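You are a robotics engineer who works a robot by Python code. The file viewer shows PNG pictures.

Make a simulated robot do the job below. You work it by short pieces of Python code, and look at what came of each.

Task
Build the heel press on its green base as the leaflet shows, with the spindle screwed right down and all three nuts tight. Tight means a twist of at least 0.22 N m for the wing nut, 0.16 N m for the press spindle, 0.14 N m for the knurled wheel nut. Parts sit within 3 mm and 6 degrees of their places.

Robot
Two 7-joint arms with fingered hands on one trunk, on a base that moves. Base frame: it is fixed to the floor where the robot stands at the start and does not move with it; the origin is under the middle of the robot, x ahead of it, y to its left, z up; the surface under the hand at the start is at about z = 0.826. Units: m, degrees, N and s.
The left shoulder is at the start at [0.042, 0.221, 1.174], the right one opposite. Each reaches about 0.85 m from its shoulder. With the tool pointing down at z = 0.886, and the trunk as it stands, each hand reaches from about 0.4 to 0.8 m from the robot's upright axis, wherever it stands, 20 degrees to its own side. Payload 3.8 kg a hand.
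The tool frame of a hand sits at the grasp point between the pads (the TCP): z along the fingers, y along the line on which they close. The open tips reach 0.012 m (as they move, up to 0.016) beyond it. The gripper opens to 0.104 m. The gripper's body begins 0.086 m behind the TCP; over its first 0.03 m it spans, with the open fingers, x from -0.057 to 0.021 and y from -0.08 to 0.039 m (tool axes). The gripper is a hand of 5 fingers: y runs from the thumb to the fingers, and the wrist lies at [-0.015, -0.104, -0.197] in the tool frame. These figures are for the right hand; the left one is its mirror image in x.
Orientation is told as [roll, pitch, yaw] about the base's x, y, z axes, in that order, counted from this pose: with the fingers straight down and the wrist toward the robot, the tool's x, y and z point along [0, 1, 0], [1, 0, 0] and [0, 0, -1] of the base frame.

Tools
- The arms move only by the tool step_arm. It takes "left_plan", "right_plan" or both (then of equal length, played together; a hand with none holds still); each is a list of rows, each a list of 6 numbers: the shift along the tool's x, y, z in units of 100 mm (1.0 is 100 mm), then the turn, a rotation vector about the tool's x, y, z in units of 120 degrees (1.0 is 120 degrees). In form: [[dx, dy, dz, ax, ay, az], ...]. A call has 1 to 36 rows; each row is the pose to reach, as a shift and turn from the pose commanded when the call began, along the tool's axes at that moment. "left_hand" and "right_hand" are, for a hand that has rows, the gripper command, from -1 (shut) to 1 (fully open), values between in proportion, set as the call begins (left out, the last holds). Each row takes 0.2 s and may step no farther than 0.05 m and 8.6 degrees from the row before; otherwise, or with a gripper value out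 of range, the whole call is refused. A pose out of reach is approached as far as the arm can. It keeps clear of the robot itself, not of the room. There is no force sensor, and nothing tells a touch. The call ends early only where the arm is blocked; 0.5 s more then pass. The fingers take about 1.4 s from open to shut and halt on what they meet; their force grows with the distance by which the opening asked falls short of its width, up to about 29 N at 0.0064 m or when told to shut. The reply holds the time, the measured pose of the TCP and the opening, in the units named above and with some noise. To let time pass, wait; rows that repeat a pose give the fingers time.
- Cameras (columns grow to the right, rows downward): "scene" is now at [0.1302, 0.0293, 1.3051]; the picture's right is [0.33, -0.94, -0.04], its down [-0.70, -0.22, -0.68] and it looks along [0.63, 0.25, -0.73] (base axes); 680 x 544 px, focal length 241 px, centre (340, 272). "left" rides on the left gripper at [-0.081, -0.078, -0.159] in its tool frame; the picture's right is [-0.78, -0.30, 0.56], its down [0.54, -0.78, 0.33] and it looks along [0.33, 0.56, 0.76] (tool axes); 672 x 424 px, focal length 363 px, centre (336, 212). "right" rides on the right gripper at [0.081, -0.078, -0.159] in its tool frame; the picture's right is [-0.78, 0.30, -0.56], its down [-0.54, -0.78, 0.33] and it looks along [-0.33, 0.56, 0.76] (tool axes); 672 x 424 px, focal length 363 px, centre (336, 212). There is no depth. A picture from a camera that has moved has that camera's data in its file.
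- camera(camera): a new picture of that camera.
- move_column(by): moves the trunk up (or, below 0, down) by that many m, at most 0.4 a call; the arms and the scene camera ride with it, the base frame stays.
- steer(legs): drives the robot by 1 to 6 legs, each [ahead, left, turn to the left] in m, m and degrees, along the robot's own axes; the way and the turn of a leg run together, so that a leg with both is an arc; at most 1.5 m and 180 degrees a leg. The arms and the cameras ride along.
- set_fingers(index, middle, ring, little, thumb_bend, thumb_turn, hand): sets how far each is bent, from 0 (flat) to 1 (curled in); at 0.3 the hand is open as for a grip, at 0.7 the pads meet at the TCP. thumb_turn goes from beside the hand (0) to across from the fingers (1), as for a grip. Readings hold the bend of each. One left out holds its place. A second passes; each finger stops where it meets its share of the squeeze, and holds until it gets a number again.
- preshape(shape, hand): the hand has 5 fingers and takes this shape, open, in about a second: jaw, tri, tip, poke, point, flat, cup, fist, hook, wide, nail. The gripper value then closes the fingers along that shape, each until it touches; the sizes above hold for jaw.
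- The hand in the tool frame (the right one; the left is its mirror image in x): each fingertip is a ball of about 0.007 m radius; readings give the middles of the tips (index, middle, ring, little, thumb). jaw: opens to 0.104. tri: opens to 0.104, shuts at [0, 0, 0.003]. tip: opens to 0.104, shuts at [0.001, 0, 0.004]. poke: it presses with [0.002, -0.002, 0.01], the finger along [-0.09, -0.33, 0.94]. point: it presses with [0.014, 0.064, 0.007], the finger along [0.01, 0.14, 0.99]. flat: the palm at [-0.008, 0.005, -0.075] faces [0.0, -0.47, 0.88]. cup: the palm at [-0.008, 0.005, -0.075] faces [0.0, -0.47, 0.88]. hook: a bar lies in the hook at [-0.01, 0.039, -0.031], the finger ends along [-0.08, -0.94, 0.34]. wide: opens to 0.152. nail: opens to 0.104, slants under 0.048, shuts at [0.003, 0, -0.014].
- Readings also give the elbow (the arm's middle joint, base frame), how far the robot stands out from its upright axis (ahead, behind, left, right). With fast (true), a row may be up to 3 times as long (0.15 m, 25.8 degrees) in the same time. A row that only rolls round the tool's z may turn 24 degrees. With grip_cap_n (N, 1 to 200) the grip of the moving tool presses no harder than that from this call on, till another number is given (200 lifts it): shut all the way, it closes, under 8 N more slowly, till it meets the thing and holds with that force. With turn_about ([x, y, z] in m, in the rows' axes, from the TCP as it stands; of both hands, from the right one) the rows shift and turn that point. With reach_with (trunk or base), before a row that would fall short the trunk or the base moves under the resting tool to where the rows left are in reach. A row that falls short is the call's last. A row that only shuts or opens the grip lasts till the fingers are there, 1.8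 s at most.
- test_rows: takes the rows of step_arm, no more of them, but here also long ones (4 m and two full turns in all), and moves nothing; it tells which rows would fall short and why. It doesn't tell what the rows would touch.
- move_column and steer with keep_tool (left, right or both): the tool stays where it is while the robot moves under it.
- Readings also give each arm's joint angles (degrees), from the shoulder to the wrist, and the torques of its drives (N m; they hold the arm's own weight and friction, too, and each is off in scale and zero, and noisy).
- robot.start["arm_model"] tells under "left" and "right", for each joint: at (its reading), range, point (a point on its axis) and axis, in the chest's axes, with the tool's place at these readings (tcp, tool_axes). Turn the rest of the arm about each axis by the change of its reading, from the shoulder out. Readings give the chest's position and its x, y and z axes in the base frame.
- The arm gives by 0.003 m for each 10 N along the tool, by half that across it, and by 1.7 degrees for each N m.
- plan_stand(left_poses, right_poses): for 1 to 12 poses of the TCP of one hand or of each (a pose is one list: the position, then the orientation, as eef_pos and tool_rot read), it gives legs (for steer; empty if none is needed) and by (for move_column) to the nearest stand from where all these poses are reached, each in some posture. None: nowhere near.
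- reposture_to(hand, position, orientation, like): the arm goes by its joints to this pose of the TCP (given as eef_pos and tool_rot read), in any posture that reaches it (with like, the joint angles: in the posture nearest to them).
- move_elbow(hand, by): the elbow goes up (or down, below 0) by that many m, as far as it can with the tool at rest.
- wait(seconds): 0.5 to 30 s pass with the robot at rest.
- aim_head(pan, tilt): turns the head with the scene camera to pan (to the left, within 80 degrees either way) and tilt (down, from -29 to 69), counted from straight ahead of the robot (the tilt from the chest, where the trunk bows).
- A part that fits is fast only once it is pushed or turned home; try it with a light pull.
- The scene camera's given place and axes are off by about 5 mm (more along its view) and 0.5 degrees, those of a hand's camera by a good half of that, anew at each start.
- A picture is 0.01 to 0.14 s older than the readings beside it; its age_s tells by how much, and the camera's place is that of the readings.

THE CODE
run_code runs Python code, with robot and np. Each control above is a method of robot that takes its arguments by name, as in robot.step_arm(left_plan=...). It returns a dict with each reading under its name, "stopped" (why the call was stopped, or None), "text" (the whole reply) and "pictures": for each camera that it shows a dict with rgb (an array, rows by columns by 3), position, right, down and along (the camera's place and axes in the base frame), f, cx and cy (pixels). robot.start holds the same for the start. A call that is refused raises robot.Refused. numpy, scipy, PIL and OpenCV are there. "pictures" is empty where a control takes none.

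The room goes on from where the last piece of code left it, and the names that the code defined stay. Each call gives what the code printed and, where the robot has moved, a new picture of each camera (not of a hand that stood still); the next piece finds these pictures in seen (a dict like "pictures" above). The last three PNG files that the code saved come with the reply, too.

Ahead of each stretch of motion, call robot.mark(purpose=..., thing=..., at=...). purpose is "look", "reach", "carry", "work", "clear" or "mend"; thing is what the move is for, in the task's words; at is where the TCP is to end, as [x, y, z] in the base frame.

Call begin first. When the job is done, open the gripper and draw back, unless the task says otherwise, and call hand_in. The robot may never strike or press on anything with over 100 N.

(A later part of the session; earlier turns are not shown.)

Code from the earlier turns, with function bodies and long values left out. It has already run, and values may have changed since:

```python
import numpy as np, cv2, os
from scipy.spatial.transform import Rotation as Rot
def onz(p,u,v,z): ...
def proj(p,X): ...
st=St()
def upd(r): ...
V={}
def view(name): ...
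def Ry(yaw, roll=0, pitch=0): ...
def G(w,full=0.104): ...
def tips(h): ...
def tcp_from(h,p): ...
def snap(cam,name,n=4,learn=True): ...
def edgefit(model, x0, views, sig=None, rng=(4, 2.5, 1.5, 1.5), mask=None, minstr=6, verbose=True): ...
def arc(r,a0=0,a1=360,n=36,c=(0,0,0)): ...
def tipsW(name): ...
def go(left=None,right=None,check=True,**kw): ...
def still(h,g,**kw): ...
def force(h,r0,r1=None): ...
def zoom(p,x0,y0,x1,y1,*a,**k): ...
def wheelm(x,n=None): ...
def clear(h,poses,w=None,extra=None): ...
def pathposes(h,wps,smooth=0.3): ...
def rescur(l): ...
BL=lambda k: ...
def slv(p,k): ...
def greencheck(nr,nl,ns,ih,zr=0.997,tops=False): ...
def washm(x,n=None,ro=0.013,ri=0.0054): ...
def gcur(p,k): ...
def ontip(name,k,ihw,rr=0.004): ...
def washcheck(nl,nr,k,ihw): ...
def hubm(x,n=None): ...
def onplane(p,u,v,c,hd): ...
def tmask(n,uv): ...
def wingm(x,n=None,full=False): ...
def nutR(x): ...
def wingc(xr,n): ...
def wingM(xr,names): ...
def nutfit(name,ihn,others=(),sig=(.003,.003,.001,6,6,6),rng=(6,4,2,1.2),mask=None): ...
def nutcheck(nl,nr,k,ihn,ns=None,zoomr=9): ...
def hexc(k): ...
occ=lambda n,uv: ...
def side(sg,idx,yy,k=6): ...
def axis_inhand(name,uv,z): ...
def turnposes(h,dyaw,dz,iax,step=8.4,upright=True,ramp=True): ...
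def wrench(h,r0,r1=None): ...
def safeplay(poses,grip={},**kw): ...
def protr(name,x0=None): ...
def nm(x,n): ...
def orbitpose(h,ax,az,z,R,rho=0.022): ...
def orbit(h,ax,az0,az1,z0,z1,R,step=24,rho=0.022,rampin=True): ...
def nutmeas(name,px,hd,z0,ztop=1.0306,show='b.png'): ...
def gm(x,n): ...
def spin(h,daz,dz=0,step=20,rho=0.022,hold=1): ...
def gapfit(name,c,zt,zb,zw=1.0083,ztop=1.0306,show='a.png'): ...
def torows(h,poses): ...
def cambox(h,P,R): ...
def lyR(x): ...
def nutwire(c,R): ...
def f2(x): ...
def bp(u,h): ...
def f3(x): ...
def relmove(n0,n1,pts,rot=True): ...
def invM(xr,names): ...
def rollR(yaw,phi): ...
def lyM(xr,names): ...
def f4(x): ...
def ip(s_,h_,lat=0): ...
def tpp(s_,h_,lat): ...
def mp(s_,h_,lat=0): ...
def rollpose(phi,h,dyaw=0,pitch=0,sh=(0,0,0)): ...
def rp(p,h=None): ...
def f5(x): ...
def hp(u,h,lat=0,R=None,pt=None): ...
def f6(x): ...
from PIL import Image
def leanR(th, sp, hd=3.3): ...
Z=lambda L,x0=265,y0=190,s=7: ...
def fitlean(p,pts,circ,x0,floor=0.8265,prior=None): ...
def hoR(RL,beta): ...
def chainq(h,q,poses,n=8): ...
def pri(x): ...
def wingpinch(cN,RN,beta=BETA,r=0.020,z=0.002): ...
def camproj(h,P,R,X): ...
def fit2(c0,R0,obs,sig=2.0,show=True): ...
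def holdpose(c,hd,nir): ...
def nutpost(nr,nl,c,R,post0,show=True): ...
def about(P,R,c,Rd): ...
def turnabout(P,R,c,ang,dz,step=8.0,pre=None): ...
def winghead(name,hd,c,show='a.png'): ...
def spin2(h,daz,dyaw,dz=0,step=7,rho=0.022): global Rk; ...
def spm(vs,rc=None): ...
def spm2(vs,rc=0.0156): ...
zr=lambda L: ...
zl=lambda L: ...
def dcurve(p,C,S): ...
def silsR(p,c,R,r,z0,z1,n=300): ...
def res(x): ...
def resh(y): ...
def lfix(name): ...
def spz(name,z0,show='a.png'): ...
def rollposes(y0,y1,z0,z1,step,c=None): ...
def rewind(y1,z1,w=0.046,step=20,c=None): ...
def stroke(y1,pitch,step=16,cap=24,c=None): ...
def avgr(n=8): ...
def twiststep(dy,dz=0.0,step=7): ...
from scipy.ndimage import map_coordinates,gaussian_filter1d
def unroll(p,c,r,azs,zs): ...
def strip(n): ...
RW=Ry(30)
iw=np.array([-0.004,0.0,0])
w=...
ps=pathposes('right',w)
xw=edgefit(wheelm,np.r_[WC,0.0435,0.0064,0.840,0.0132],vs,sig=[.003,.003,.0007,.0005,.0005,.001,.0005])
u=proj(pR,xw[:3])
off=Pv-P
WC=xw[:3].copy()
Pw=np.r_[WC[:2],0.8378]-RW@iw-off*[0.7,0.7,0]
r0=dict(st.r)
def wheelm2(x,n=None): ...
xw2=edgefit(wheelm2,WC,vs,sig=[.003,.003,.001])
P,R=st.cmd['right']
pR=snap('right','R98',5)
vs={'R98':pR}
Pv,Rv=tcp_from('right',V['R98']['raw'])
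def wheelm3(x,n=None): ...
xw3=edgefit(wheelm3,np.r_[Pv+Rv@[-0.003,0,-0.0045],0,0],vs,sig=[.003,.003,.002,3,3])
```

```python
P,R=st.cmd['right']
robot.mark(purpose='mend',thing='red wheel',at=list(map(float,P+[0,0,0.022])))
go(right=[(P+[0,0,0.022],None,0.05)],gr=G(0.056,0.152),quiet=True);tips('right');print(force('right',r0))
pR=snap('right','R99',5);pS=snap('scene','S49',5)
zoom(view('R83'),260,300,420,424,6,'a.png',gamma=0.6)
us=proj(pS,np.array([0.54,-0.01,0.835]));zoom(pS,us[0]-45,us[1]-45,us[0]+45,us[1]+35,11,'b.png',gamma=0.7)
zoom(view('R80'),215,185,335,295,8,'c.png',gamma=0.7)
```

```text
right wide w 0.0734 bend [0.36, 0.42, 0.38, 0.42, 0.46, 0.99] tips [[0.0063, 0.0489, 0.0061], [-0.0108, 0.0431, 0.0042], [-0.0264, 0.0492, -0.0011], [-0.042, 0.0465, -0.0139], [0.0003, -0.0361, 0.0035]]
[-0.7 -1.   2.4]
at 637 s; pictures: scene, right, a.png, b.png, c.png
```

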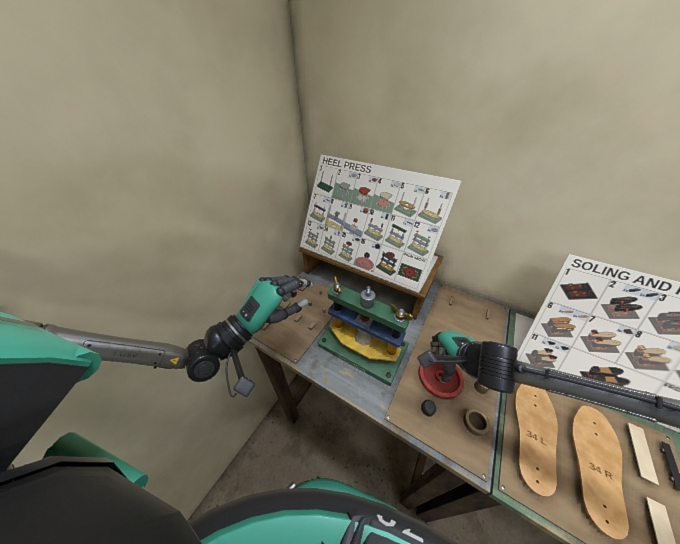

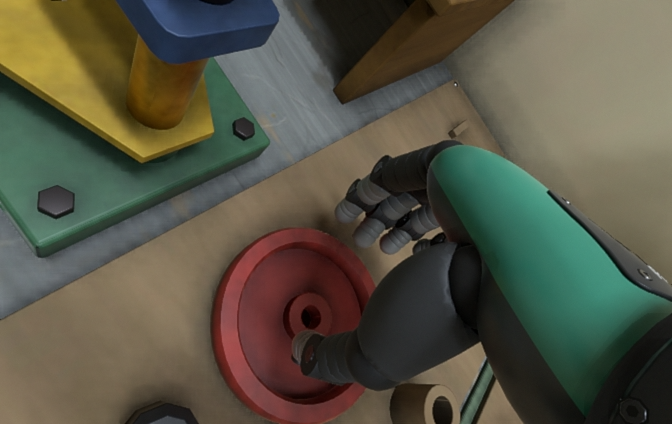

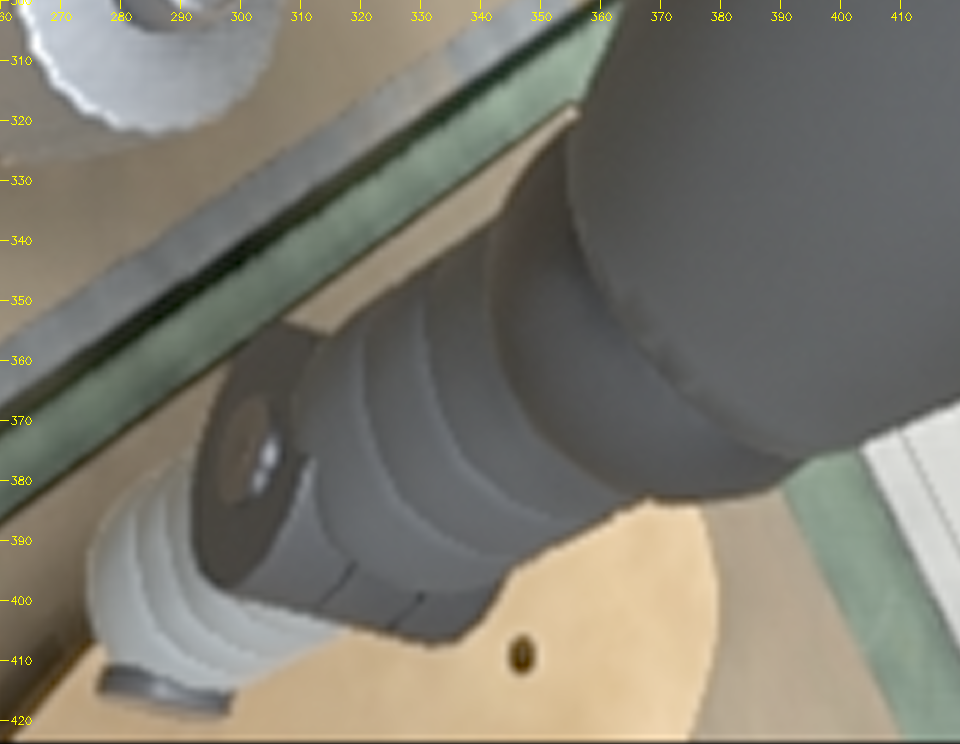

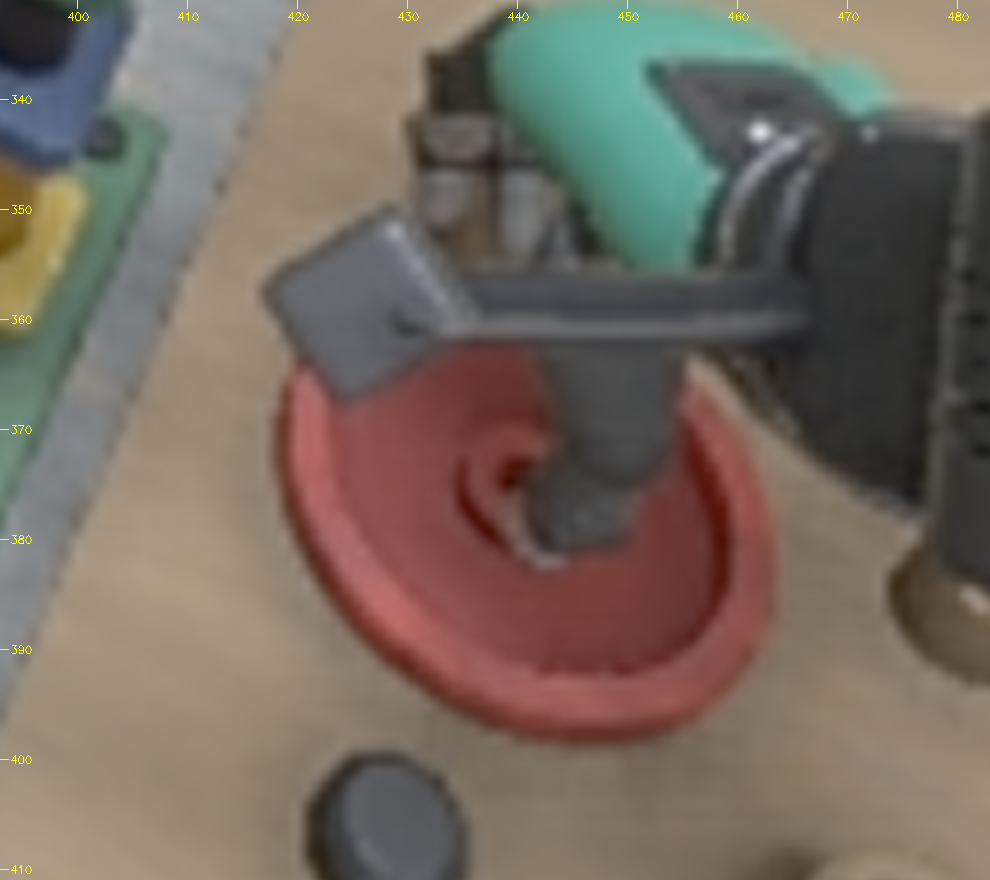

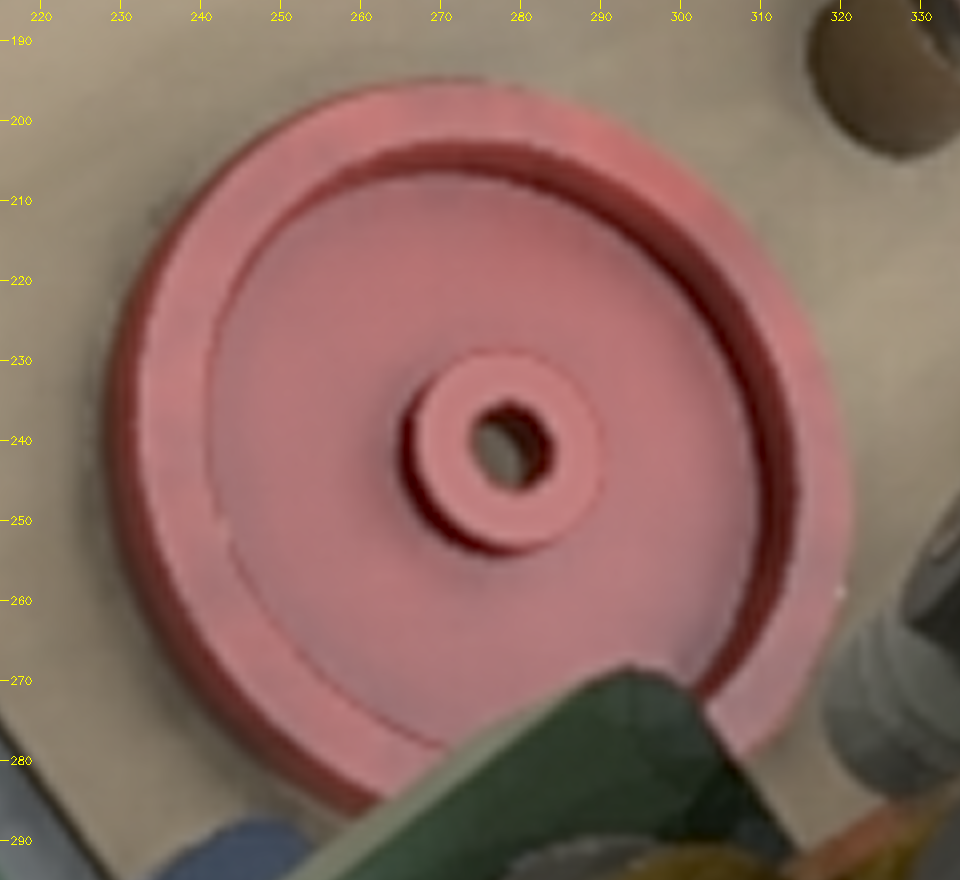

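```python
def onx(name,u_,v_,xt):
    p=view(name);Pv,Rv=tcp_from('right',V[name]['raw']);d=p['along']+p['right']*(u_-p['cx'])/p['f']+p['down']*(v_-p['cy'])/p['f']
    o=Rv.T@(p['position']-Pv);d=Rv.T@d;return np.round((o+d*(xt-o[0])/d[0])*1e3,1)
print('R83 thumb IP',onx('R83',300.5,375,0.0095),'tip',V['R83']['tips'][4])
print('R69 thumb IP',onx('R69',331,296,0.0095),V['R69']['tips'][4])
zoom(view('R97'),335,125,445,225,9,'a.png',gamma=0.55)
zoom(view('R99'),285,140,445,400,4,'b.png',gamma=0.55)
# rim profile: circles seen in several close views
vs={n:view(n) for n in ('R84','R96','R97')}
for n in vs:
    p=vs[n]
    x0=edgefit(lambda x,n_:[arc(0.0064,c=np.r_[x[:2],0.8392],n=30),arc(0.0134,c=np.r_[x[:2],0.8392],n=30)],[0.554,-0.0025],{n:p},sig=[.003,.003],verbose=False)
    c=np.r_[x0,0];cam=p['position']-c;az=np.degrees(np.arctan2(cam[1],cam[0]))
    print(n,np.round(c,4),'cam dist %.3f h %.3f'%(np.hypot(*cam[:2]),cam[2]-0.8265))
    for a in (az,az+180,az+90,az-90):
        rr=np.arange(0.030,0.066,0.0001);A=np.radians(a+np.linspace(-6,6,7))
        X=np.stack([c[0]+rr[:,None]*np.cos(A),c[1]+rr[:,None]*np.sin(A),0.8385+0*rr[:,None]*A],-1);uv=proj(p,X.reshape(-1,3))
        if uv[:,1].max()>422:continue
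        pr_=np.stack([map_coordinates(np.asarray(p['rgb'],np.float32)[...,k],[uv[:,1],uv[:,0]],order=1) for k in range(3)],-1).reshape(len(rr),7,3).mean(1)
        g_=np.linalg.norm(gaussian_filter1d(pr_,3,axis=0,order=1),axis=1)
        pk=[i for i in range(3,len(rr)-3) if g_[i]==g_[i-3:i+4].max() and g_[i]>0.7]
        print('  az %+d'%round(a-az),[(round(rr[i]*1e3,1),round(g_[i],1)) for i in pk])
```

```text
R83 thumb IP [  9.5 -53.7 -17.3] tip [ 0.0008 -0.0569  0.0019]
R69 thumb IP [  9.5 -19.6 -20.2] [-0.0014 -0.0061  0.0016]
R84 [ 0.5543 -0.0024  0.    ] cam dist 0.130 h 0.216
  az +0 [(np.float64(41.3), np.float32(2.7)), (np.float64(42.3), np.float32(6.5)), (np.float64(50.4), np.float32(6.2)), (np.float64(53.9), np.float32(2.1)), (np.float64(56.1), np.float32(5.0)), (np.float64(60.4), np.float32(0.7))]
  az +180 [(np.float64(36.3), np.float32(5.0)), (np.float64(38.3), np.float32(1.4)), (np.float64(41.0), np.float32(1.2)), (np.float64(46.1), np.float32(2.0)), (np.float64(54.3), np.float32(3.0))]
  az +90 [(np.float64(40.1), np.float32(4.9)), (np.float64(41.7), np.float32(1.6)), (np.float64(44.0), np.float32(6.8)), (np.float64(52.2), np.float32(4.3)), (np.float64(53.5), np.float32(4.2))]
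  az -90 [(np.float64(37.8), np.float32(0.9)), (np.float64(40.1), np.float32(3.9)), (np.float64(41.6), np.float32(1.8)), (np.float64(44.1), np.float32(7.0)), (np.float64(52.2), np.float32(5.0)), (np.float64(53.4), np.float32(6.7))]
R96 [ 0.5546 -0.0027  0.    ] cam dist 0.116 h 0.228
  az +0 [(np.float64(41.6), np.float32(2.7)), (np.float64(42.7), np.float32(7.3)), (np.float64(50.9), np.float32(7.9)), (np.float64(54.2), np.float32(2.2)), (np.float64(55.8), np.float32(4.8)), (np.float64(58.1), np.float32(1.2))]
  az +180 [(np.float64(36.8), np.float32(3.0)), (np.float64(38.7), np.float32(1.1)), (np.float64(45.7), np.float32(2.7)), (np.float64(53.8), np.float32(2.4))]
  az +90 [(np.float64(36.5), np.float32(0.9)), (np.float64(37.8), np.float32(0.9)), (np.float64(40.2), np.float32(1.0)), (np.float64(44.2), np.float32(7.6)), (np.float64(53.1), np.float32(2.2)), (np.float64(59.0), np.float32(4.2))]
  az -90 [(np.float64(40.3), np.float32(2.3)), (np.float64(41.9), np.float32(1.1)), (np.float64(44.3), np.float32(4.9)), (np.float64(52.4), np.float32(3.6)), (np.float64(53.6), np.float32(3.8))]
R97 [ 0.553  -0.0016  0.    ] cam dist 0.114 h 0.168
  az +0 [(np.float64(42.1), np.float32(6.5)), (np.float64(50.3), np.float32(7.0)), (np.float64(54.1), np.float32(2.2)), (np.float64(56.3), np.float32(2.8)), (np.float64(57.4), np.float32(3.2))]
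  az +180 [(np.float64(34.8), np.float32(3.1)), (np.float64(36.8), np.float32(0.8)), (np.float64(38.8), np.float32(0.8)), (np.float64(46.2), np.float32(0.9)), (np.float64(54.3), np.float32(1.7))]
  az +90 [(np.float64(62.4), np.float32(3.3)), (np.float64(63.6), np.float32(2.8))]
  az -90 [(np.float64(39.4), np.float32(2.7)), (np.float64(41.2), np.float32(1.4)), (np.float64(44.2), np.float32(5.5)), (np.float64(52.2), np.float32(3.1)), (np.float64(53.3), np.float32(4.0))]
at 637 s; pictures: a.png, b.png
```

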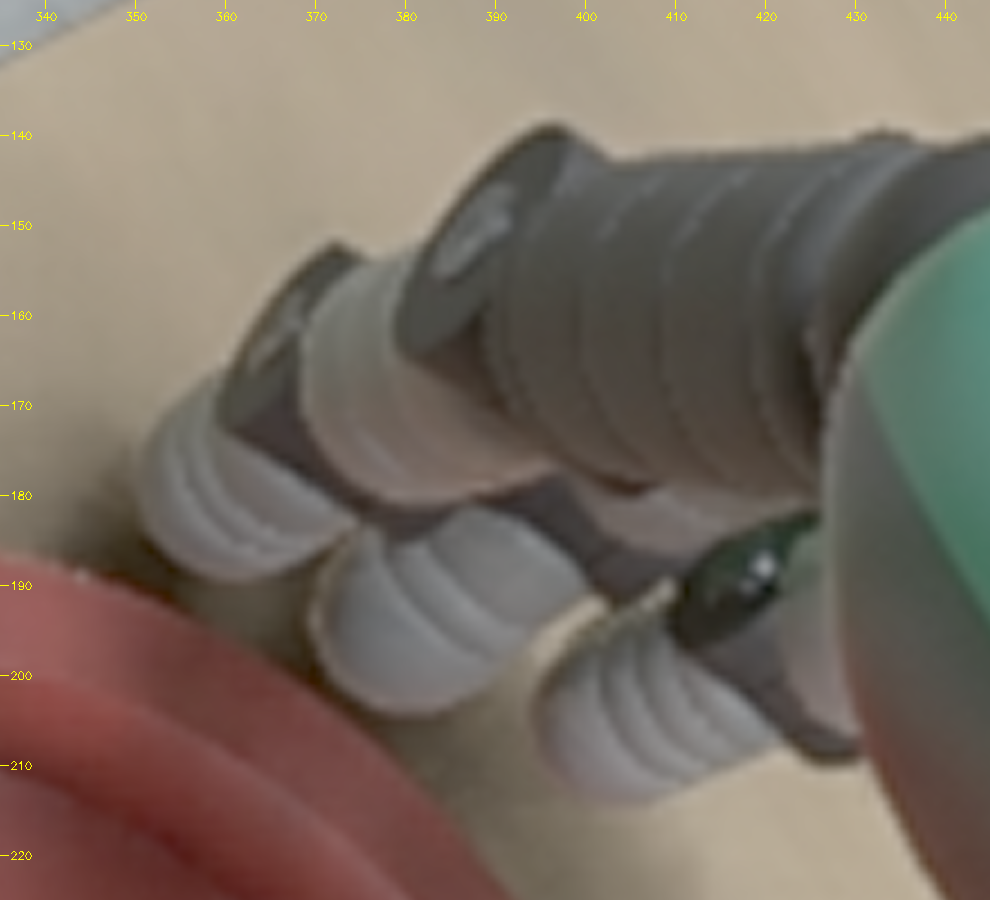

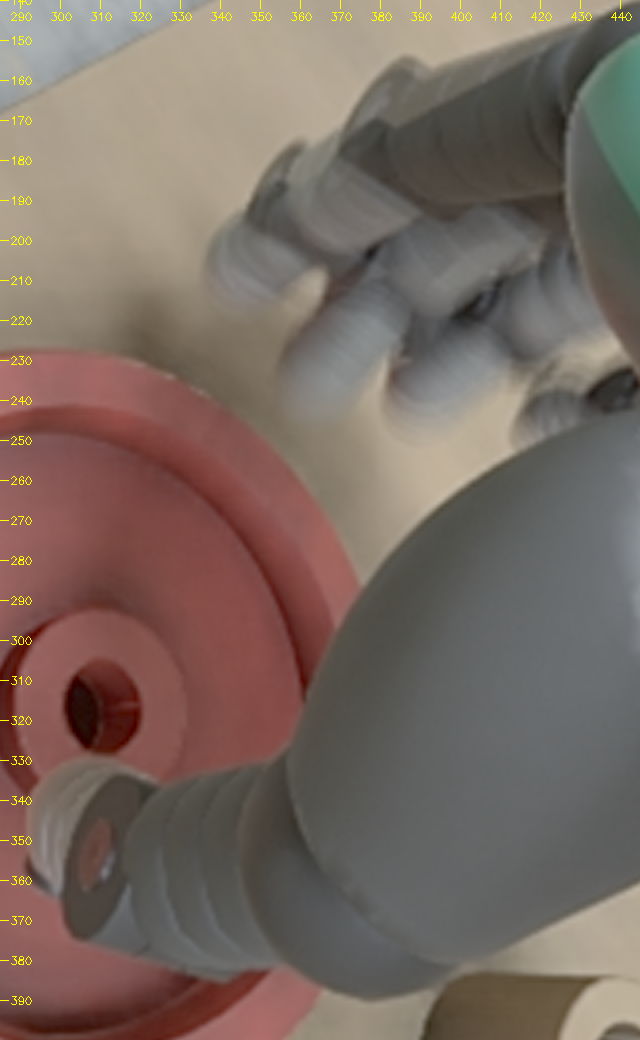

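```python
r=upd(robot.set_fingers(index=0.2,middle=0.2,ring=0.16,little=0.12,thumb_bend=0.37,thumb_turn=1.0,hand='right'));tips('right')
pR=snap('right','R100',5);vs={'R100':pR}
c0=onz(pR,311,316,0.8395);print(c0)
def wheelm4(x,n=None):
    R=Rot.from_rotvec(np.radians([x[3],x[4],0])).as_matrix();c=np.array(x[:3])
    return [q@R.T+c for q in (arc(0.0435,st.wa-10,st.wa+160,50),arc(0.0064,c=(0,0,-0.002),n=30),arc(0.0135,st.wa-60,st.wa+150,30,c=(0,0,-0.002)),arc(0.0516,st.wa+10,st.wa+150,40))]
xw=edgefit(wheelm4,np.r_[c0[:2],0.8415,0,0],vs,sig=[.003,.003,.0005,.3,.3])
zoom(pR,195,130,455,424,3.4,'b.png',gamma=0.6,marks=wheelm4(xw)+list(tipsW('R100')))
```

```text
right fingers w 0.1088 bend [0.2, 0.2, 0.2, 0.12, 0.33, 0.98] tips [[0.0077, 0.073, -0.0028], [-0.0108, 0.0757, 0.0012], [-0.0288, 0.0735, -0.0072], [-0.0488, 0.0689, -0.0284], [0.0009, -0.0525, 0.0026]]
[ 0.54577219 -0.01393433  0.8395    ]
fit [ 0.5451 -0.0139  0.8422 -0.0666 -0.3166] n {'R100': 144} med 0.13
at 638 s; pictures: scene, right, b.png
```

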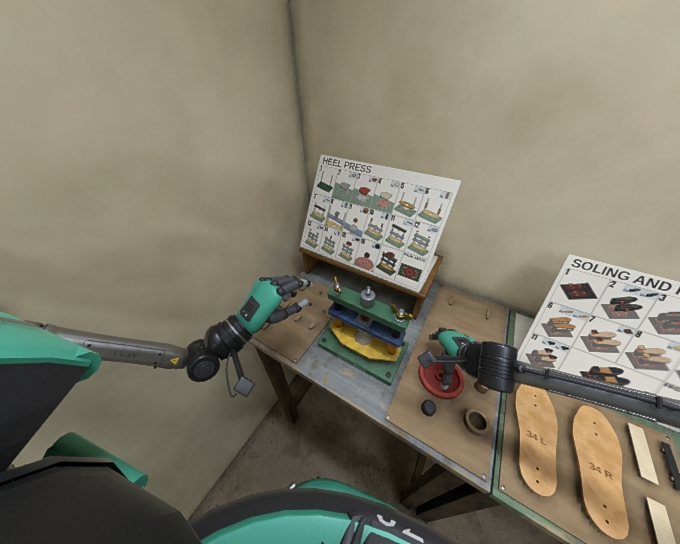

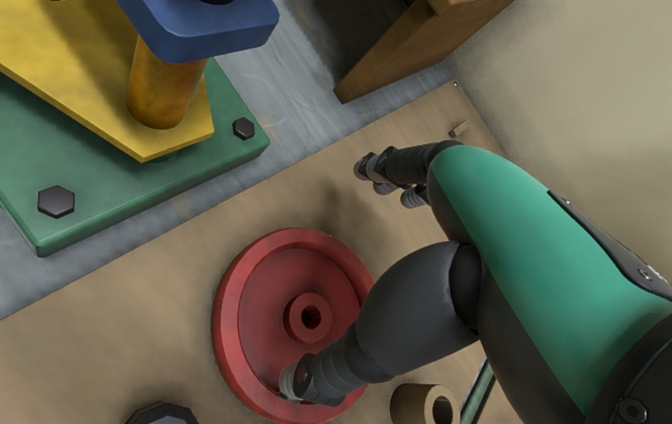

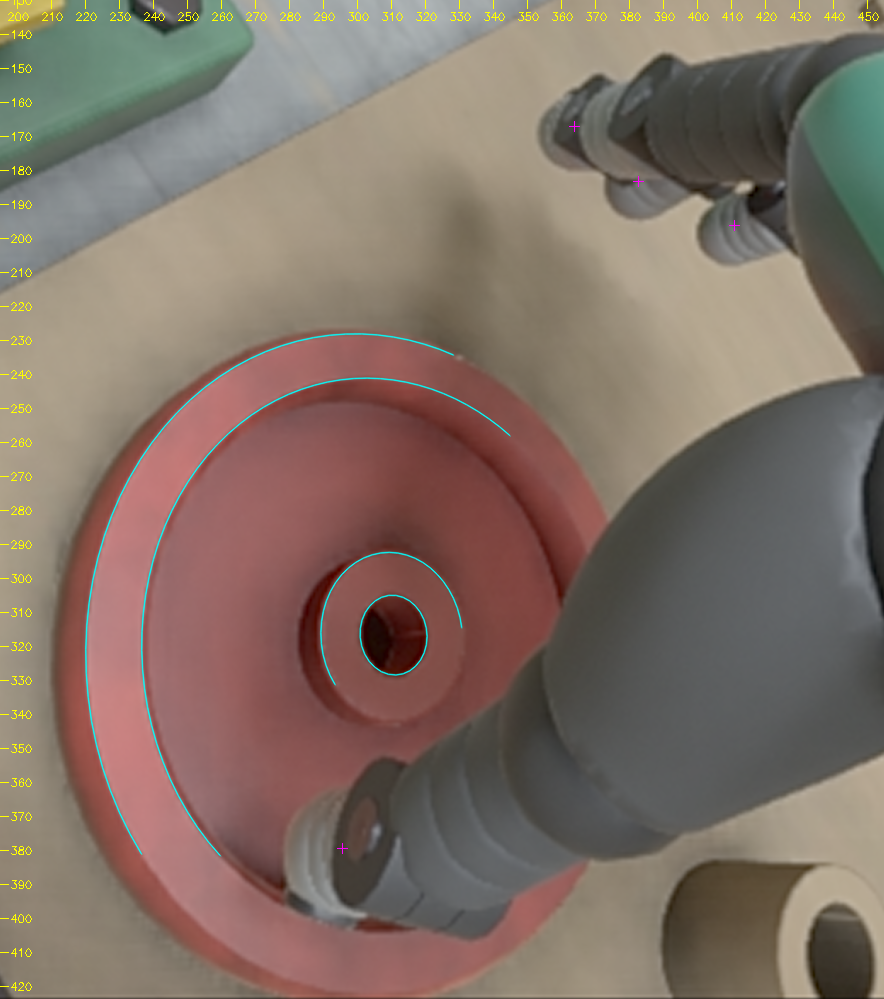

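```python
zoom(pR,340,130,440,220,10,'a.png',gamma=0.5)
print('R97 index DIP',onx('R97',366,162,0.0140),'PIP',onx('R97',388,150,0.0150),'tip',V['R97']['tips'][0])
print('R100 thumb IP',onx('R100',301.5,374,0.0095),V['R100']['tips'][4])
print('R97 thumb', V['R97']['tips'][4]);zoom(view('R97'),255,330,385,424,7,'b.png',gamma=0.5)
```

```text
R97 index DIP [ 14.   63.7 -16.4] PIP [ 15.   57.9 -38.4] tip [ 0.0061  0.0664 -0.0019]
R100 thumb IP [  9.5 -53.3 -17.8] [ 0.0009 -0.0525  0.0026]
R97 thumb [-0.0002 -0.067  -0.0024]
at 638 s; pictures: a.png, b.png
```

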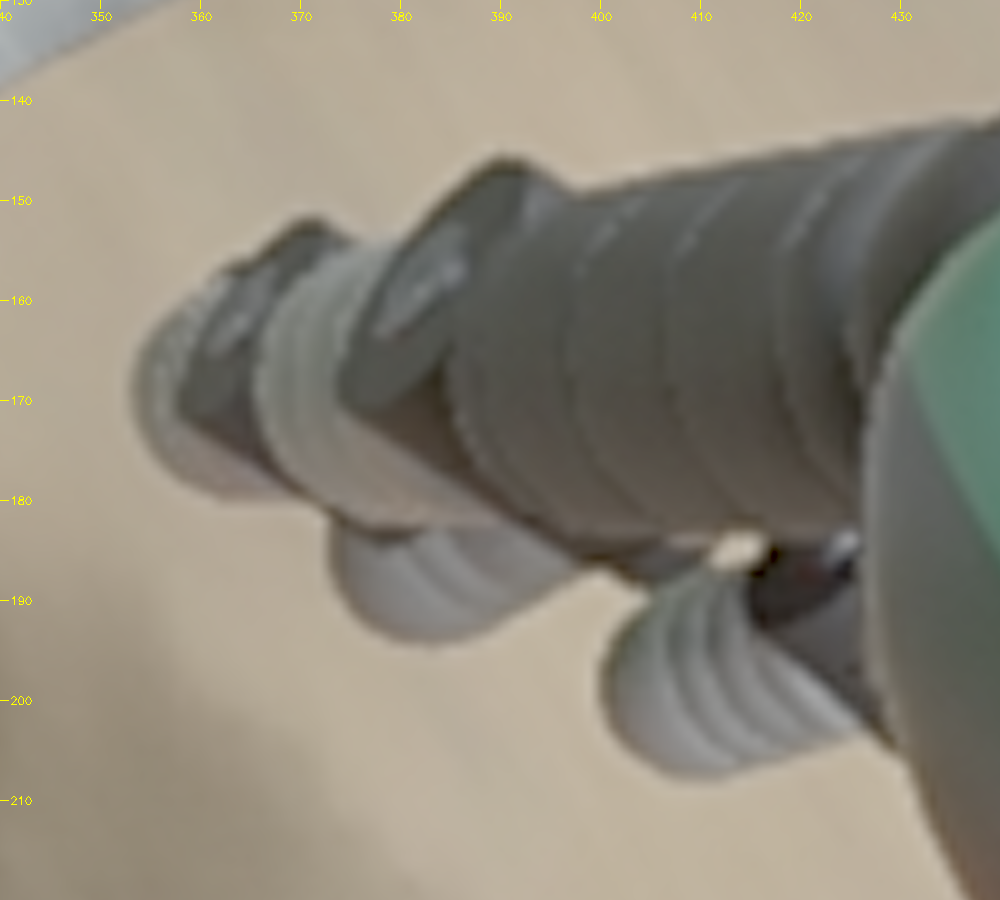

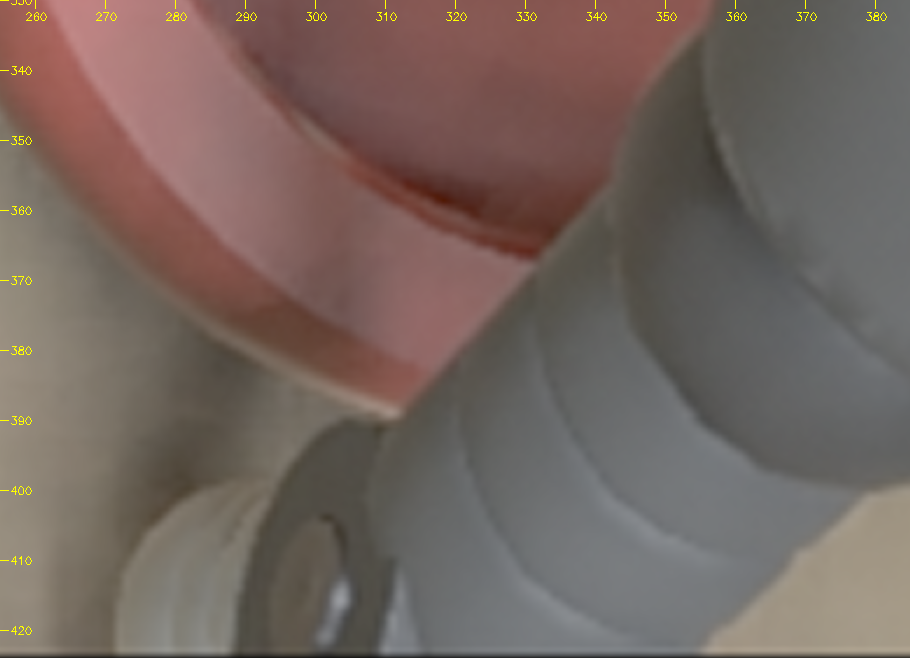

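```python
Pv,Rv=tcp_from('right',V['R100']['raw']);P,R=st.cmd['right'];off=Pv-P;print(np.round(off,4))
WC=xw[:3].copy();RW=Ry(30,0,-0.4)
Pa=np.r_[WC[:2],0.8378]-RW@[-0.001,0.0098,0]-off*[0.8,0.8,0];r0=dict(st.r)
robot.mark(purpose='mend',thing='red wheel',at=list(map(float,Pa)))
go(right=[(Pa+[0,0,0.02],RW,0.05),(Pa,RW,0.035),(Pa+RW[:,1]*0.004,RW,0.02)],quiet=True);print(force('right',r0));r1=dict(st.r)
upd(robot.set_fingers(index=0.31,middle=0.32,hand='right'));tips('right');print(force('right',r1))
pR=snap('right','R101',5);vs={'R101':pR};Pv,Rv=tcp_from('right',V['R101']['raw'])
xw2=edgefit(wheelm4,np.r_[WC,0,0],vs,sig=[.003,.003,.001,.3,.3]);print('wheel in tool',np.round(Rv.T@(xw2[:3]-Pv),4))
zoom(pR,215,140,455,424,3.6,'b.png',gamma=0.55,marks=wheelm4(xw2)+list(tipsW('R101')))
zoom(pR,335,150,435,240,10,'a.png',gamma=0.5)
```

```text
[ 0.0018 -0.0011  0.0007]
[-0.3 -0.3  1. ]
right fingers w 0.1039 bend [0.32, 0.32, 0.16, 0.12, 0.14, 0.97] tips [[0.0051, 0.0547, 0.0043], [-0.011, 0.057, 0.0036], [-0.0291, 0.0781, -0.0082], [-0.0488, 0.0689, -0.0284], [0.0002, -0.0631, 0.0004]]
[ 4.2  3.6 -1.9]
fit [ 0.5452 -0.0138  0.8425 -0.1363  0.0092] n {'R101': 35} med 0.77
wheel in tool [-0.0024  0.0075 -0.0032]
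at 642 s; pictures: scene, right, b.png, a.png
```

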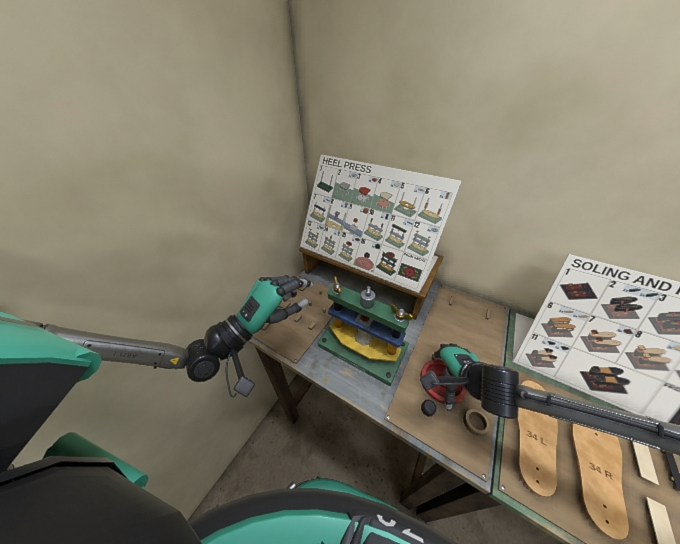

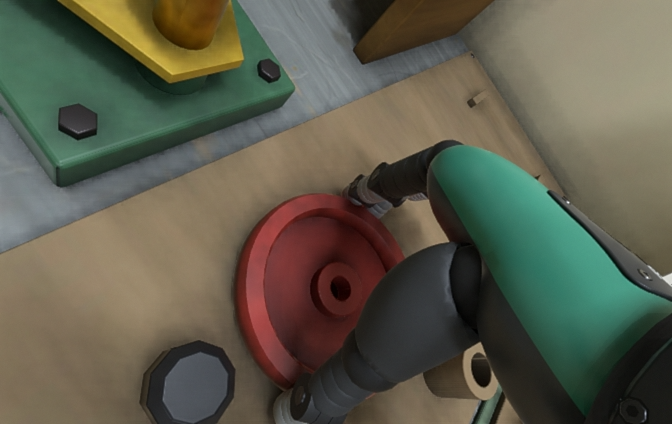

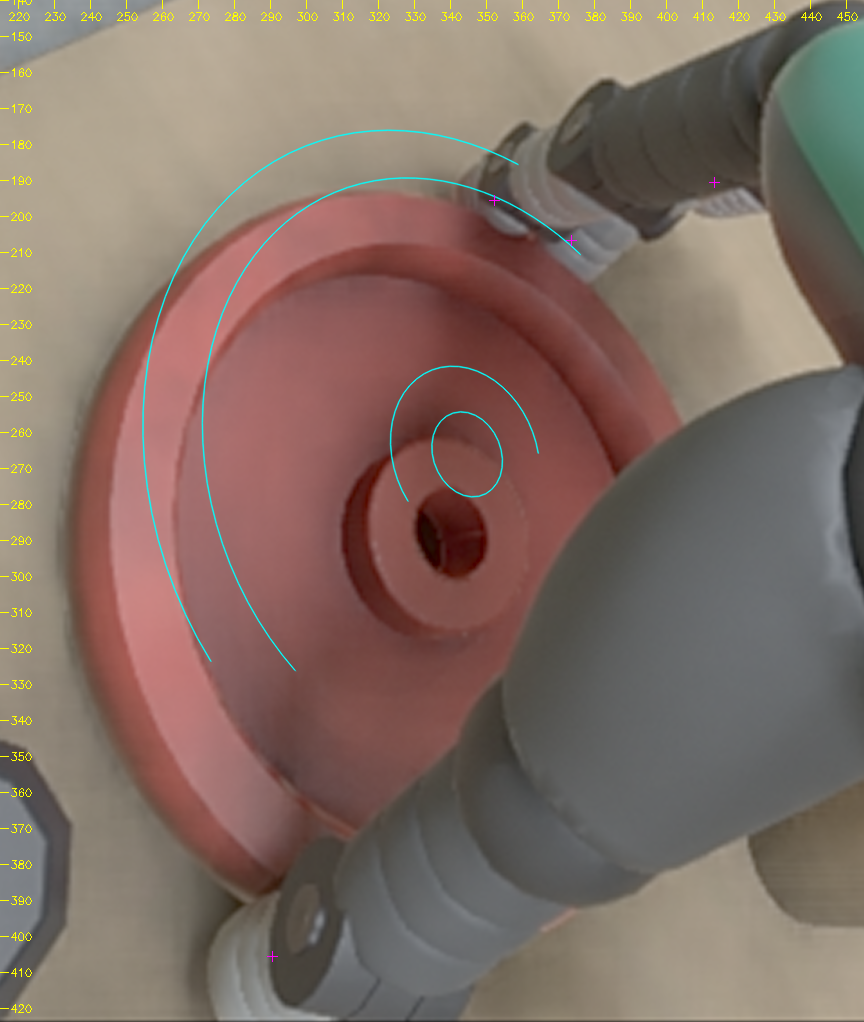

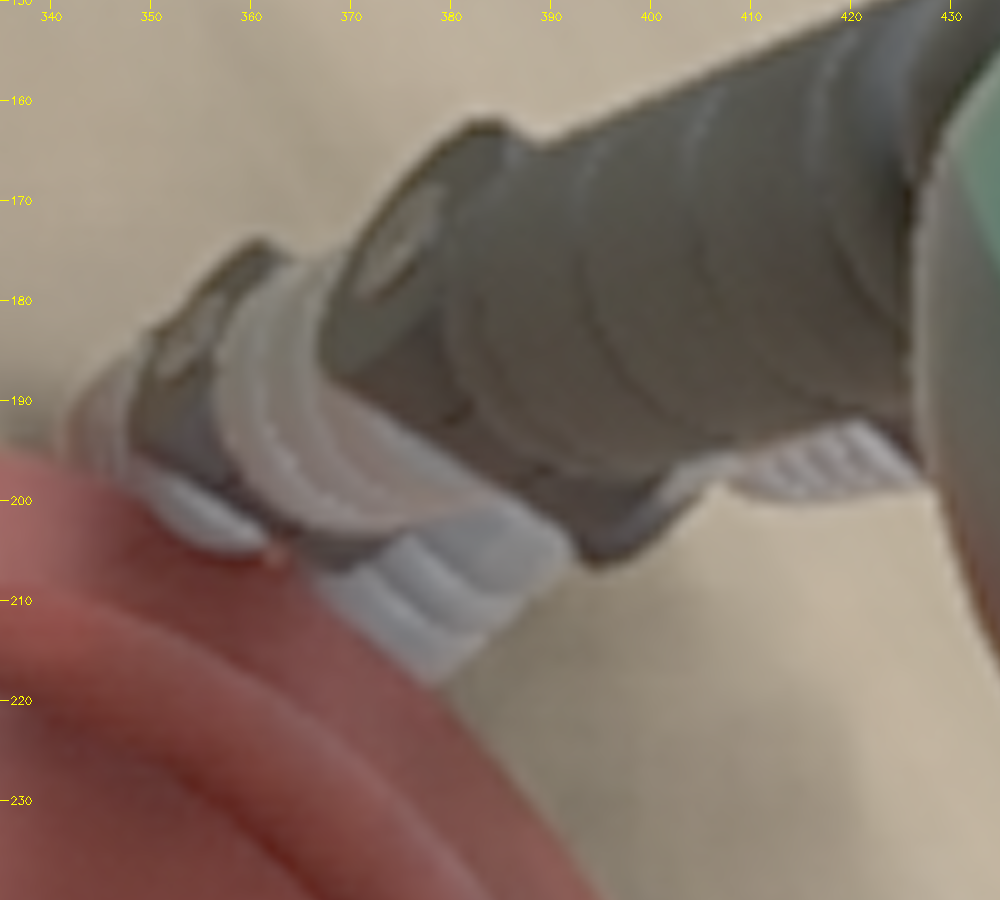

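```python
def lean(ip,tip): return round(float(np.degrees(np.arctan2(abs(tip[1]*1e3)-abs(ip[1]),tip[2]*1e3-ip[2]))),1)
for n,px in (('R83',(300.5,375)),('R97',(299,413)),('R100',(301.5,374)),('R101',(300,394)),('R84',(312,353)),('R93',(312,359))):
    ip=onx(n,*px,0.0095);print(n,'thumb IP',ip,'tip',np.round(V[n]['tips'][4]*1e3,1),'lean',lean(ip,V[n]['tips'][4]))
for n,px in (('R97',(366,162)),('R100',(364,162)),('R101',(354,183))):
    ip=onx(n,*px,0.014);print(n,'index DIP',ip,'tip',np.round(V[n]['tips'][0]*1e3,1),'lean',lean(ip,V[n]['tips'][0]))
ims=[zoom(view(n),265,320,365,424,4.5,gamma=0.45) for n in ('R83','R97','R96','R100','R101','R84')]
Image.fromarray(np.vstack([np.hstack(ims[:3]),np.hstack(ims[3:])])).save('a.png')
ims=[zoom(view(n),325,120,435,234,4.1,gamma=0.45) for n in ('R83','R97','R96','R100','R101','R84')]
Image.fromarray(np.vstack([np.hstack(ims[:3]),np.hstack(ims[3:])])).save('b.png')
print([ (round(l[0],1),l[2]['right_joint torques']) for l in st.log[-9:]], st.r['right_joint torques'])
```

```text
R83 thumb IP [  9.5 -53.7 -17.3] tip [  0.8 -56.9   1.9] lean 9.5
R97 thumb IP [  9.5 -66.9 -25.9] tip [ -0.2 -67.   -2.4] lean 0.2
R100 thumb IP [  9.5 -53.3 -17.8] tip [  0.9 -52.5   2.6] lean -2.2
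R101 thumb IP [  9.5 -60.6 -22. ] tip [  0.2 -63.1   0.4] lean 6.4
R84 thumb IP [  9.5 -45.  -20.5] tip [  0.  -32.6   3.2] lean -27.6
R93 thumb IP [  9.5 -47.5 -22.2] tip [ -0.9 -38.3   3. ] lean -20.1
R97 index DIP [ 14.   63.7 -16.4] tip [ 6.1 66.4 -1.9] lean 10.5
R100 index DIP [ 14.   65.3 -13.8] tip [ 7.7 73.  -2.8] lean 35.0
R101 index DIP [ 14.   50.1 -11. ] tip [ 5.1 54.7  4.3] lean 16.7
[(623.2, [24.58, -1.67, 11.03, 0.18, -1.05, 0.44, 0.56]), (624.9, [22.39, -0.64, 9.22, 0.93, -0.48, -0.43, 0.18]), (628.7, [18.68, 0.46, 10.41, 2.77, -0.61, 0.42, 0.23]), (631.5, [18.83, 0.98, 9.85, 2.95, -0.61, 0.2, 0.23]), (631.9, [19.61, 1.58, 9.59, 2.6, -0.51, 0.35, 0.17]), (633.6, [16.87, 0.85, 6.86, 2.51, -0.01, 0.12, 0.13]), (635.1, [14.51, 1.64, 6.22, 0.84, 0.26, -0.25, 0.06]), (636.4, [19.36, 0.67, 9.67, 2.37, -0.44, 0.32, 0.2]), (640.7, [18.86, 0.69, 9.53, 2.58, -0.57, 0.26, 0.25])] [17.44, 1.84, 7.42, 3.67, -0.08, 0.12, 0.13]
at 642 s; pictures: a.png, b.png
```

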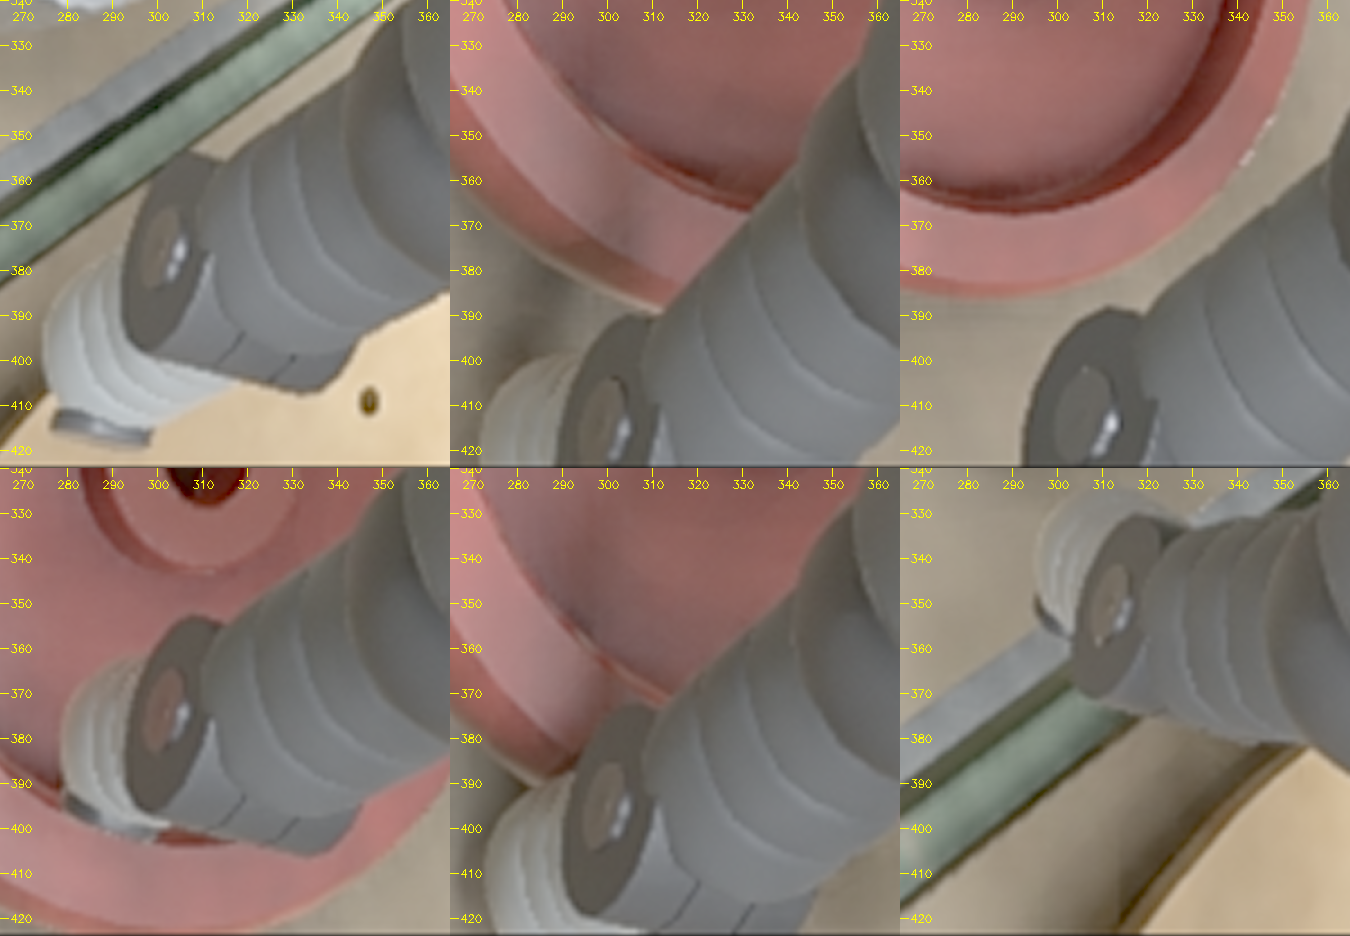

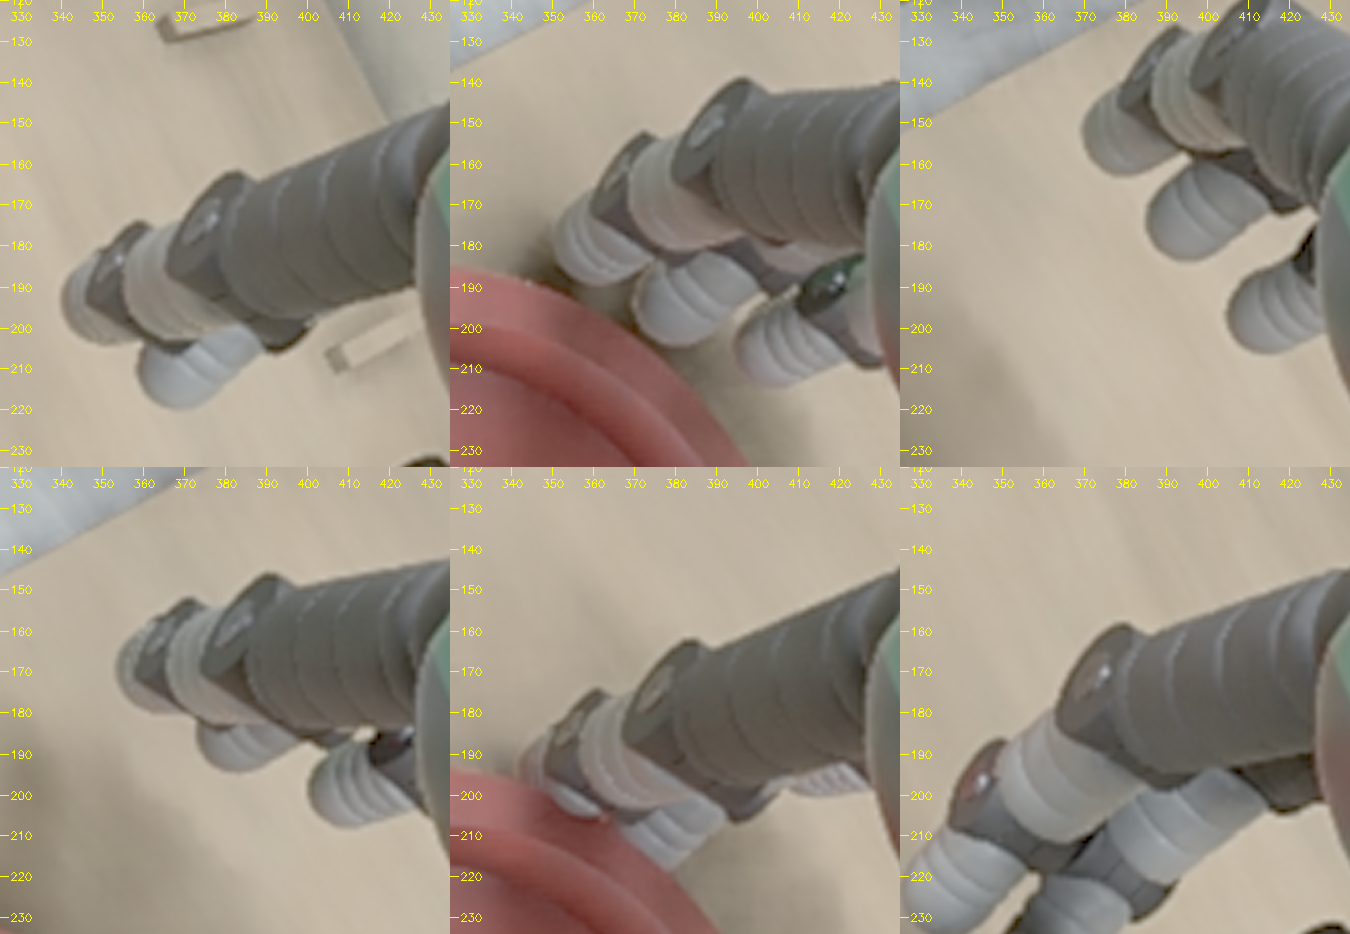

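```python
P,R=st.cmd['right'];fl=P+R@[0,0.056,0.004]
R2=Ry(30,0,-2.4);P2=fl+R[:,1]*[1,1,0]*0.012+[0,0,0.0003]-R2@[0,0.056,0.004]
go(right=[(P2,R2,0.025)],quiet=True);print(force('right',r1));tips('right')
upd(robot.set_fingers(index=0.39,middle=0.39,hand='right'));tips('right');print(force('right',r1))
pR=snap('right','R102',5);vs={'R102':pR};Pv,Rv=tcp_from('right',V['R102']['raw'])
def wheelat(name,c0,sig=(.004,.004,.001,.3,.3)):
    p=view(name);Pv,Rv=tcp_from('right',V[name]['raw']);best=None
    x=edgefit(wheelm4,np.r_[c0,0,0],{name:p},sig=list(sig),rng=(7,4,2.5,1.5));print('wheel in tool',np.round(Rv.T@(x[:3]-Pv),4))
    zoom(p,215,150,445,424,3.7,'b.png',gamma=0.5,marks=wheelm4(x)+list(tipsW(name)));return x
T=np.array(st.r['right_fingertips']);c0=Pv+Rv@[-0.002,(T[1,1]+T[4,1])/2,0];c0[2]=0.842
xw2=wheelat('R102',c0);print('tip heights',np.round((tipsW('R102')[[0,1,4],2]-0.8265)*1e3,1))
Image.fromarray(np.hstack([zoom(pR,265,330,365,424,6,gamma=0.45),zoom(pR,320,155,420,249,6,gamma=0.45)])).save('a.png')
```

```text
[ 1.6  2.1 -1.3]
right fingers w 0.1066 bend [0.31, 0.32, 0.16, 0.12, 0.15, 1.0] tips [[0.0061, 0.0561, 0.0051], [-0.0112, 0.0572, 0.0028], [-0.0291, 0.0781, -0.0082], [-0.0488, 0.0689, -0.0284], [-0.0074, -0.0653, -0.0009]]
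right fingers w 0.1052 bend [0.38, 0.41, 0.16, 0.12, 0.18, 0.95] tips [[0.0054, 0.0485, 0.004], [-0.0111, 0.0445, 0.0032], [-0.0291, 0.0781, -0.0082], [-0.0488, 0.0689, -0.0284], [0.0017, -0.0713, -0.0031]]
[2.6 0.9 1.7]
fit [ 0.5387 -0.0213  0.8425  0.2033 -0.3816] n {'R102': 141} med 0.13
wheel in tool [-0.0052 -0.0133 -0.0059]
tip heights [ 8.8  9.4 10.8]
at 644 s; pictures: scene, right, b.png, a.png
```

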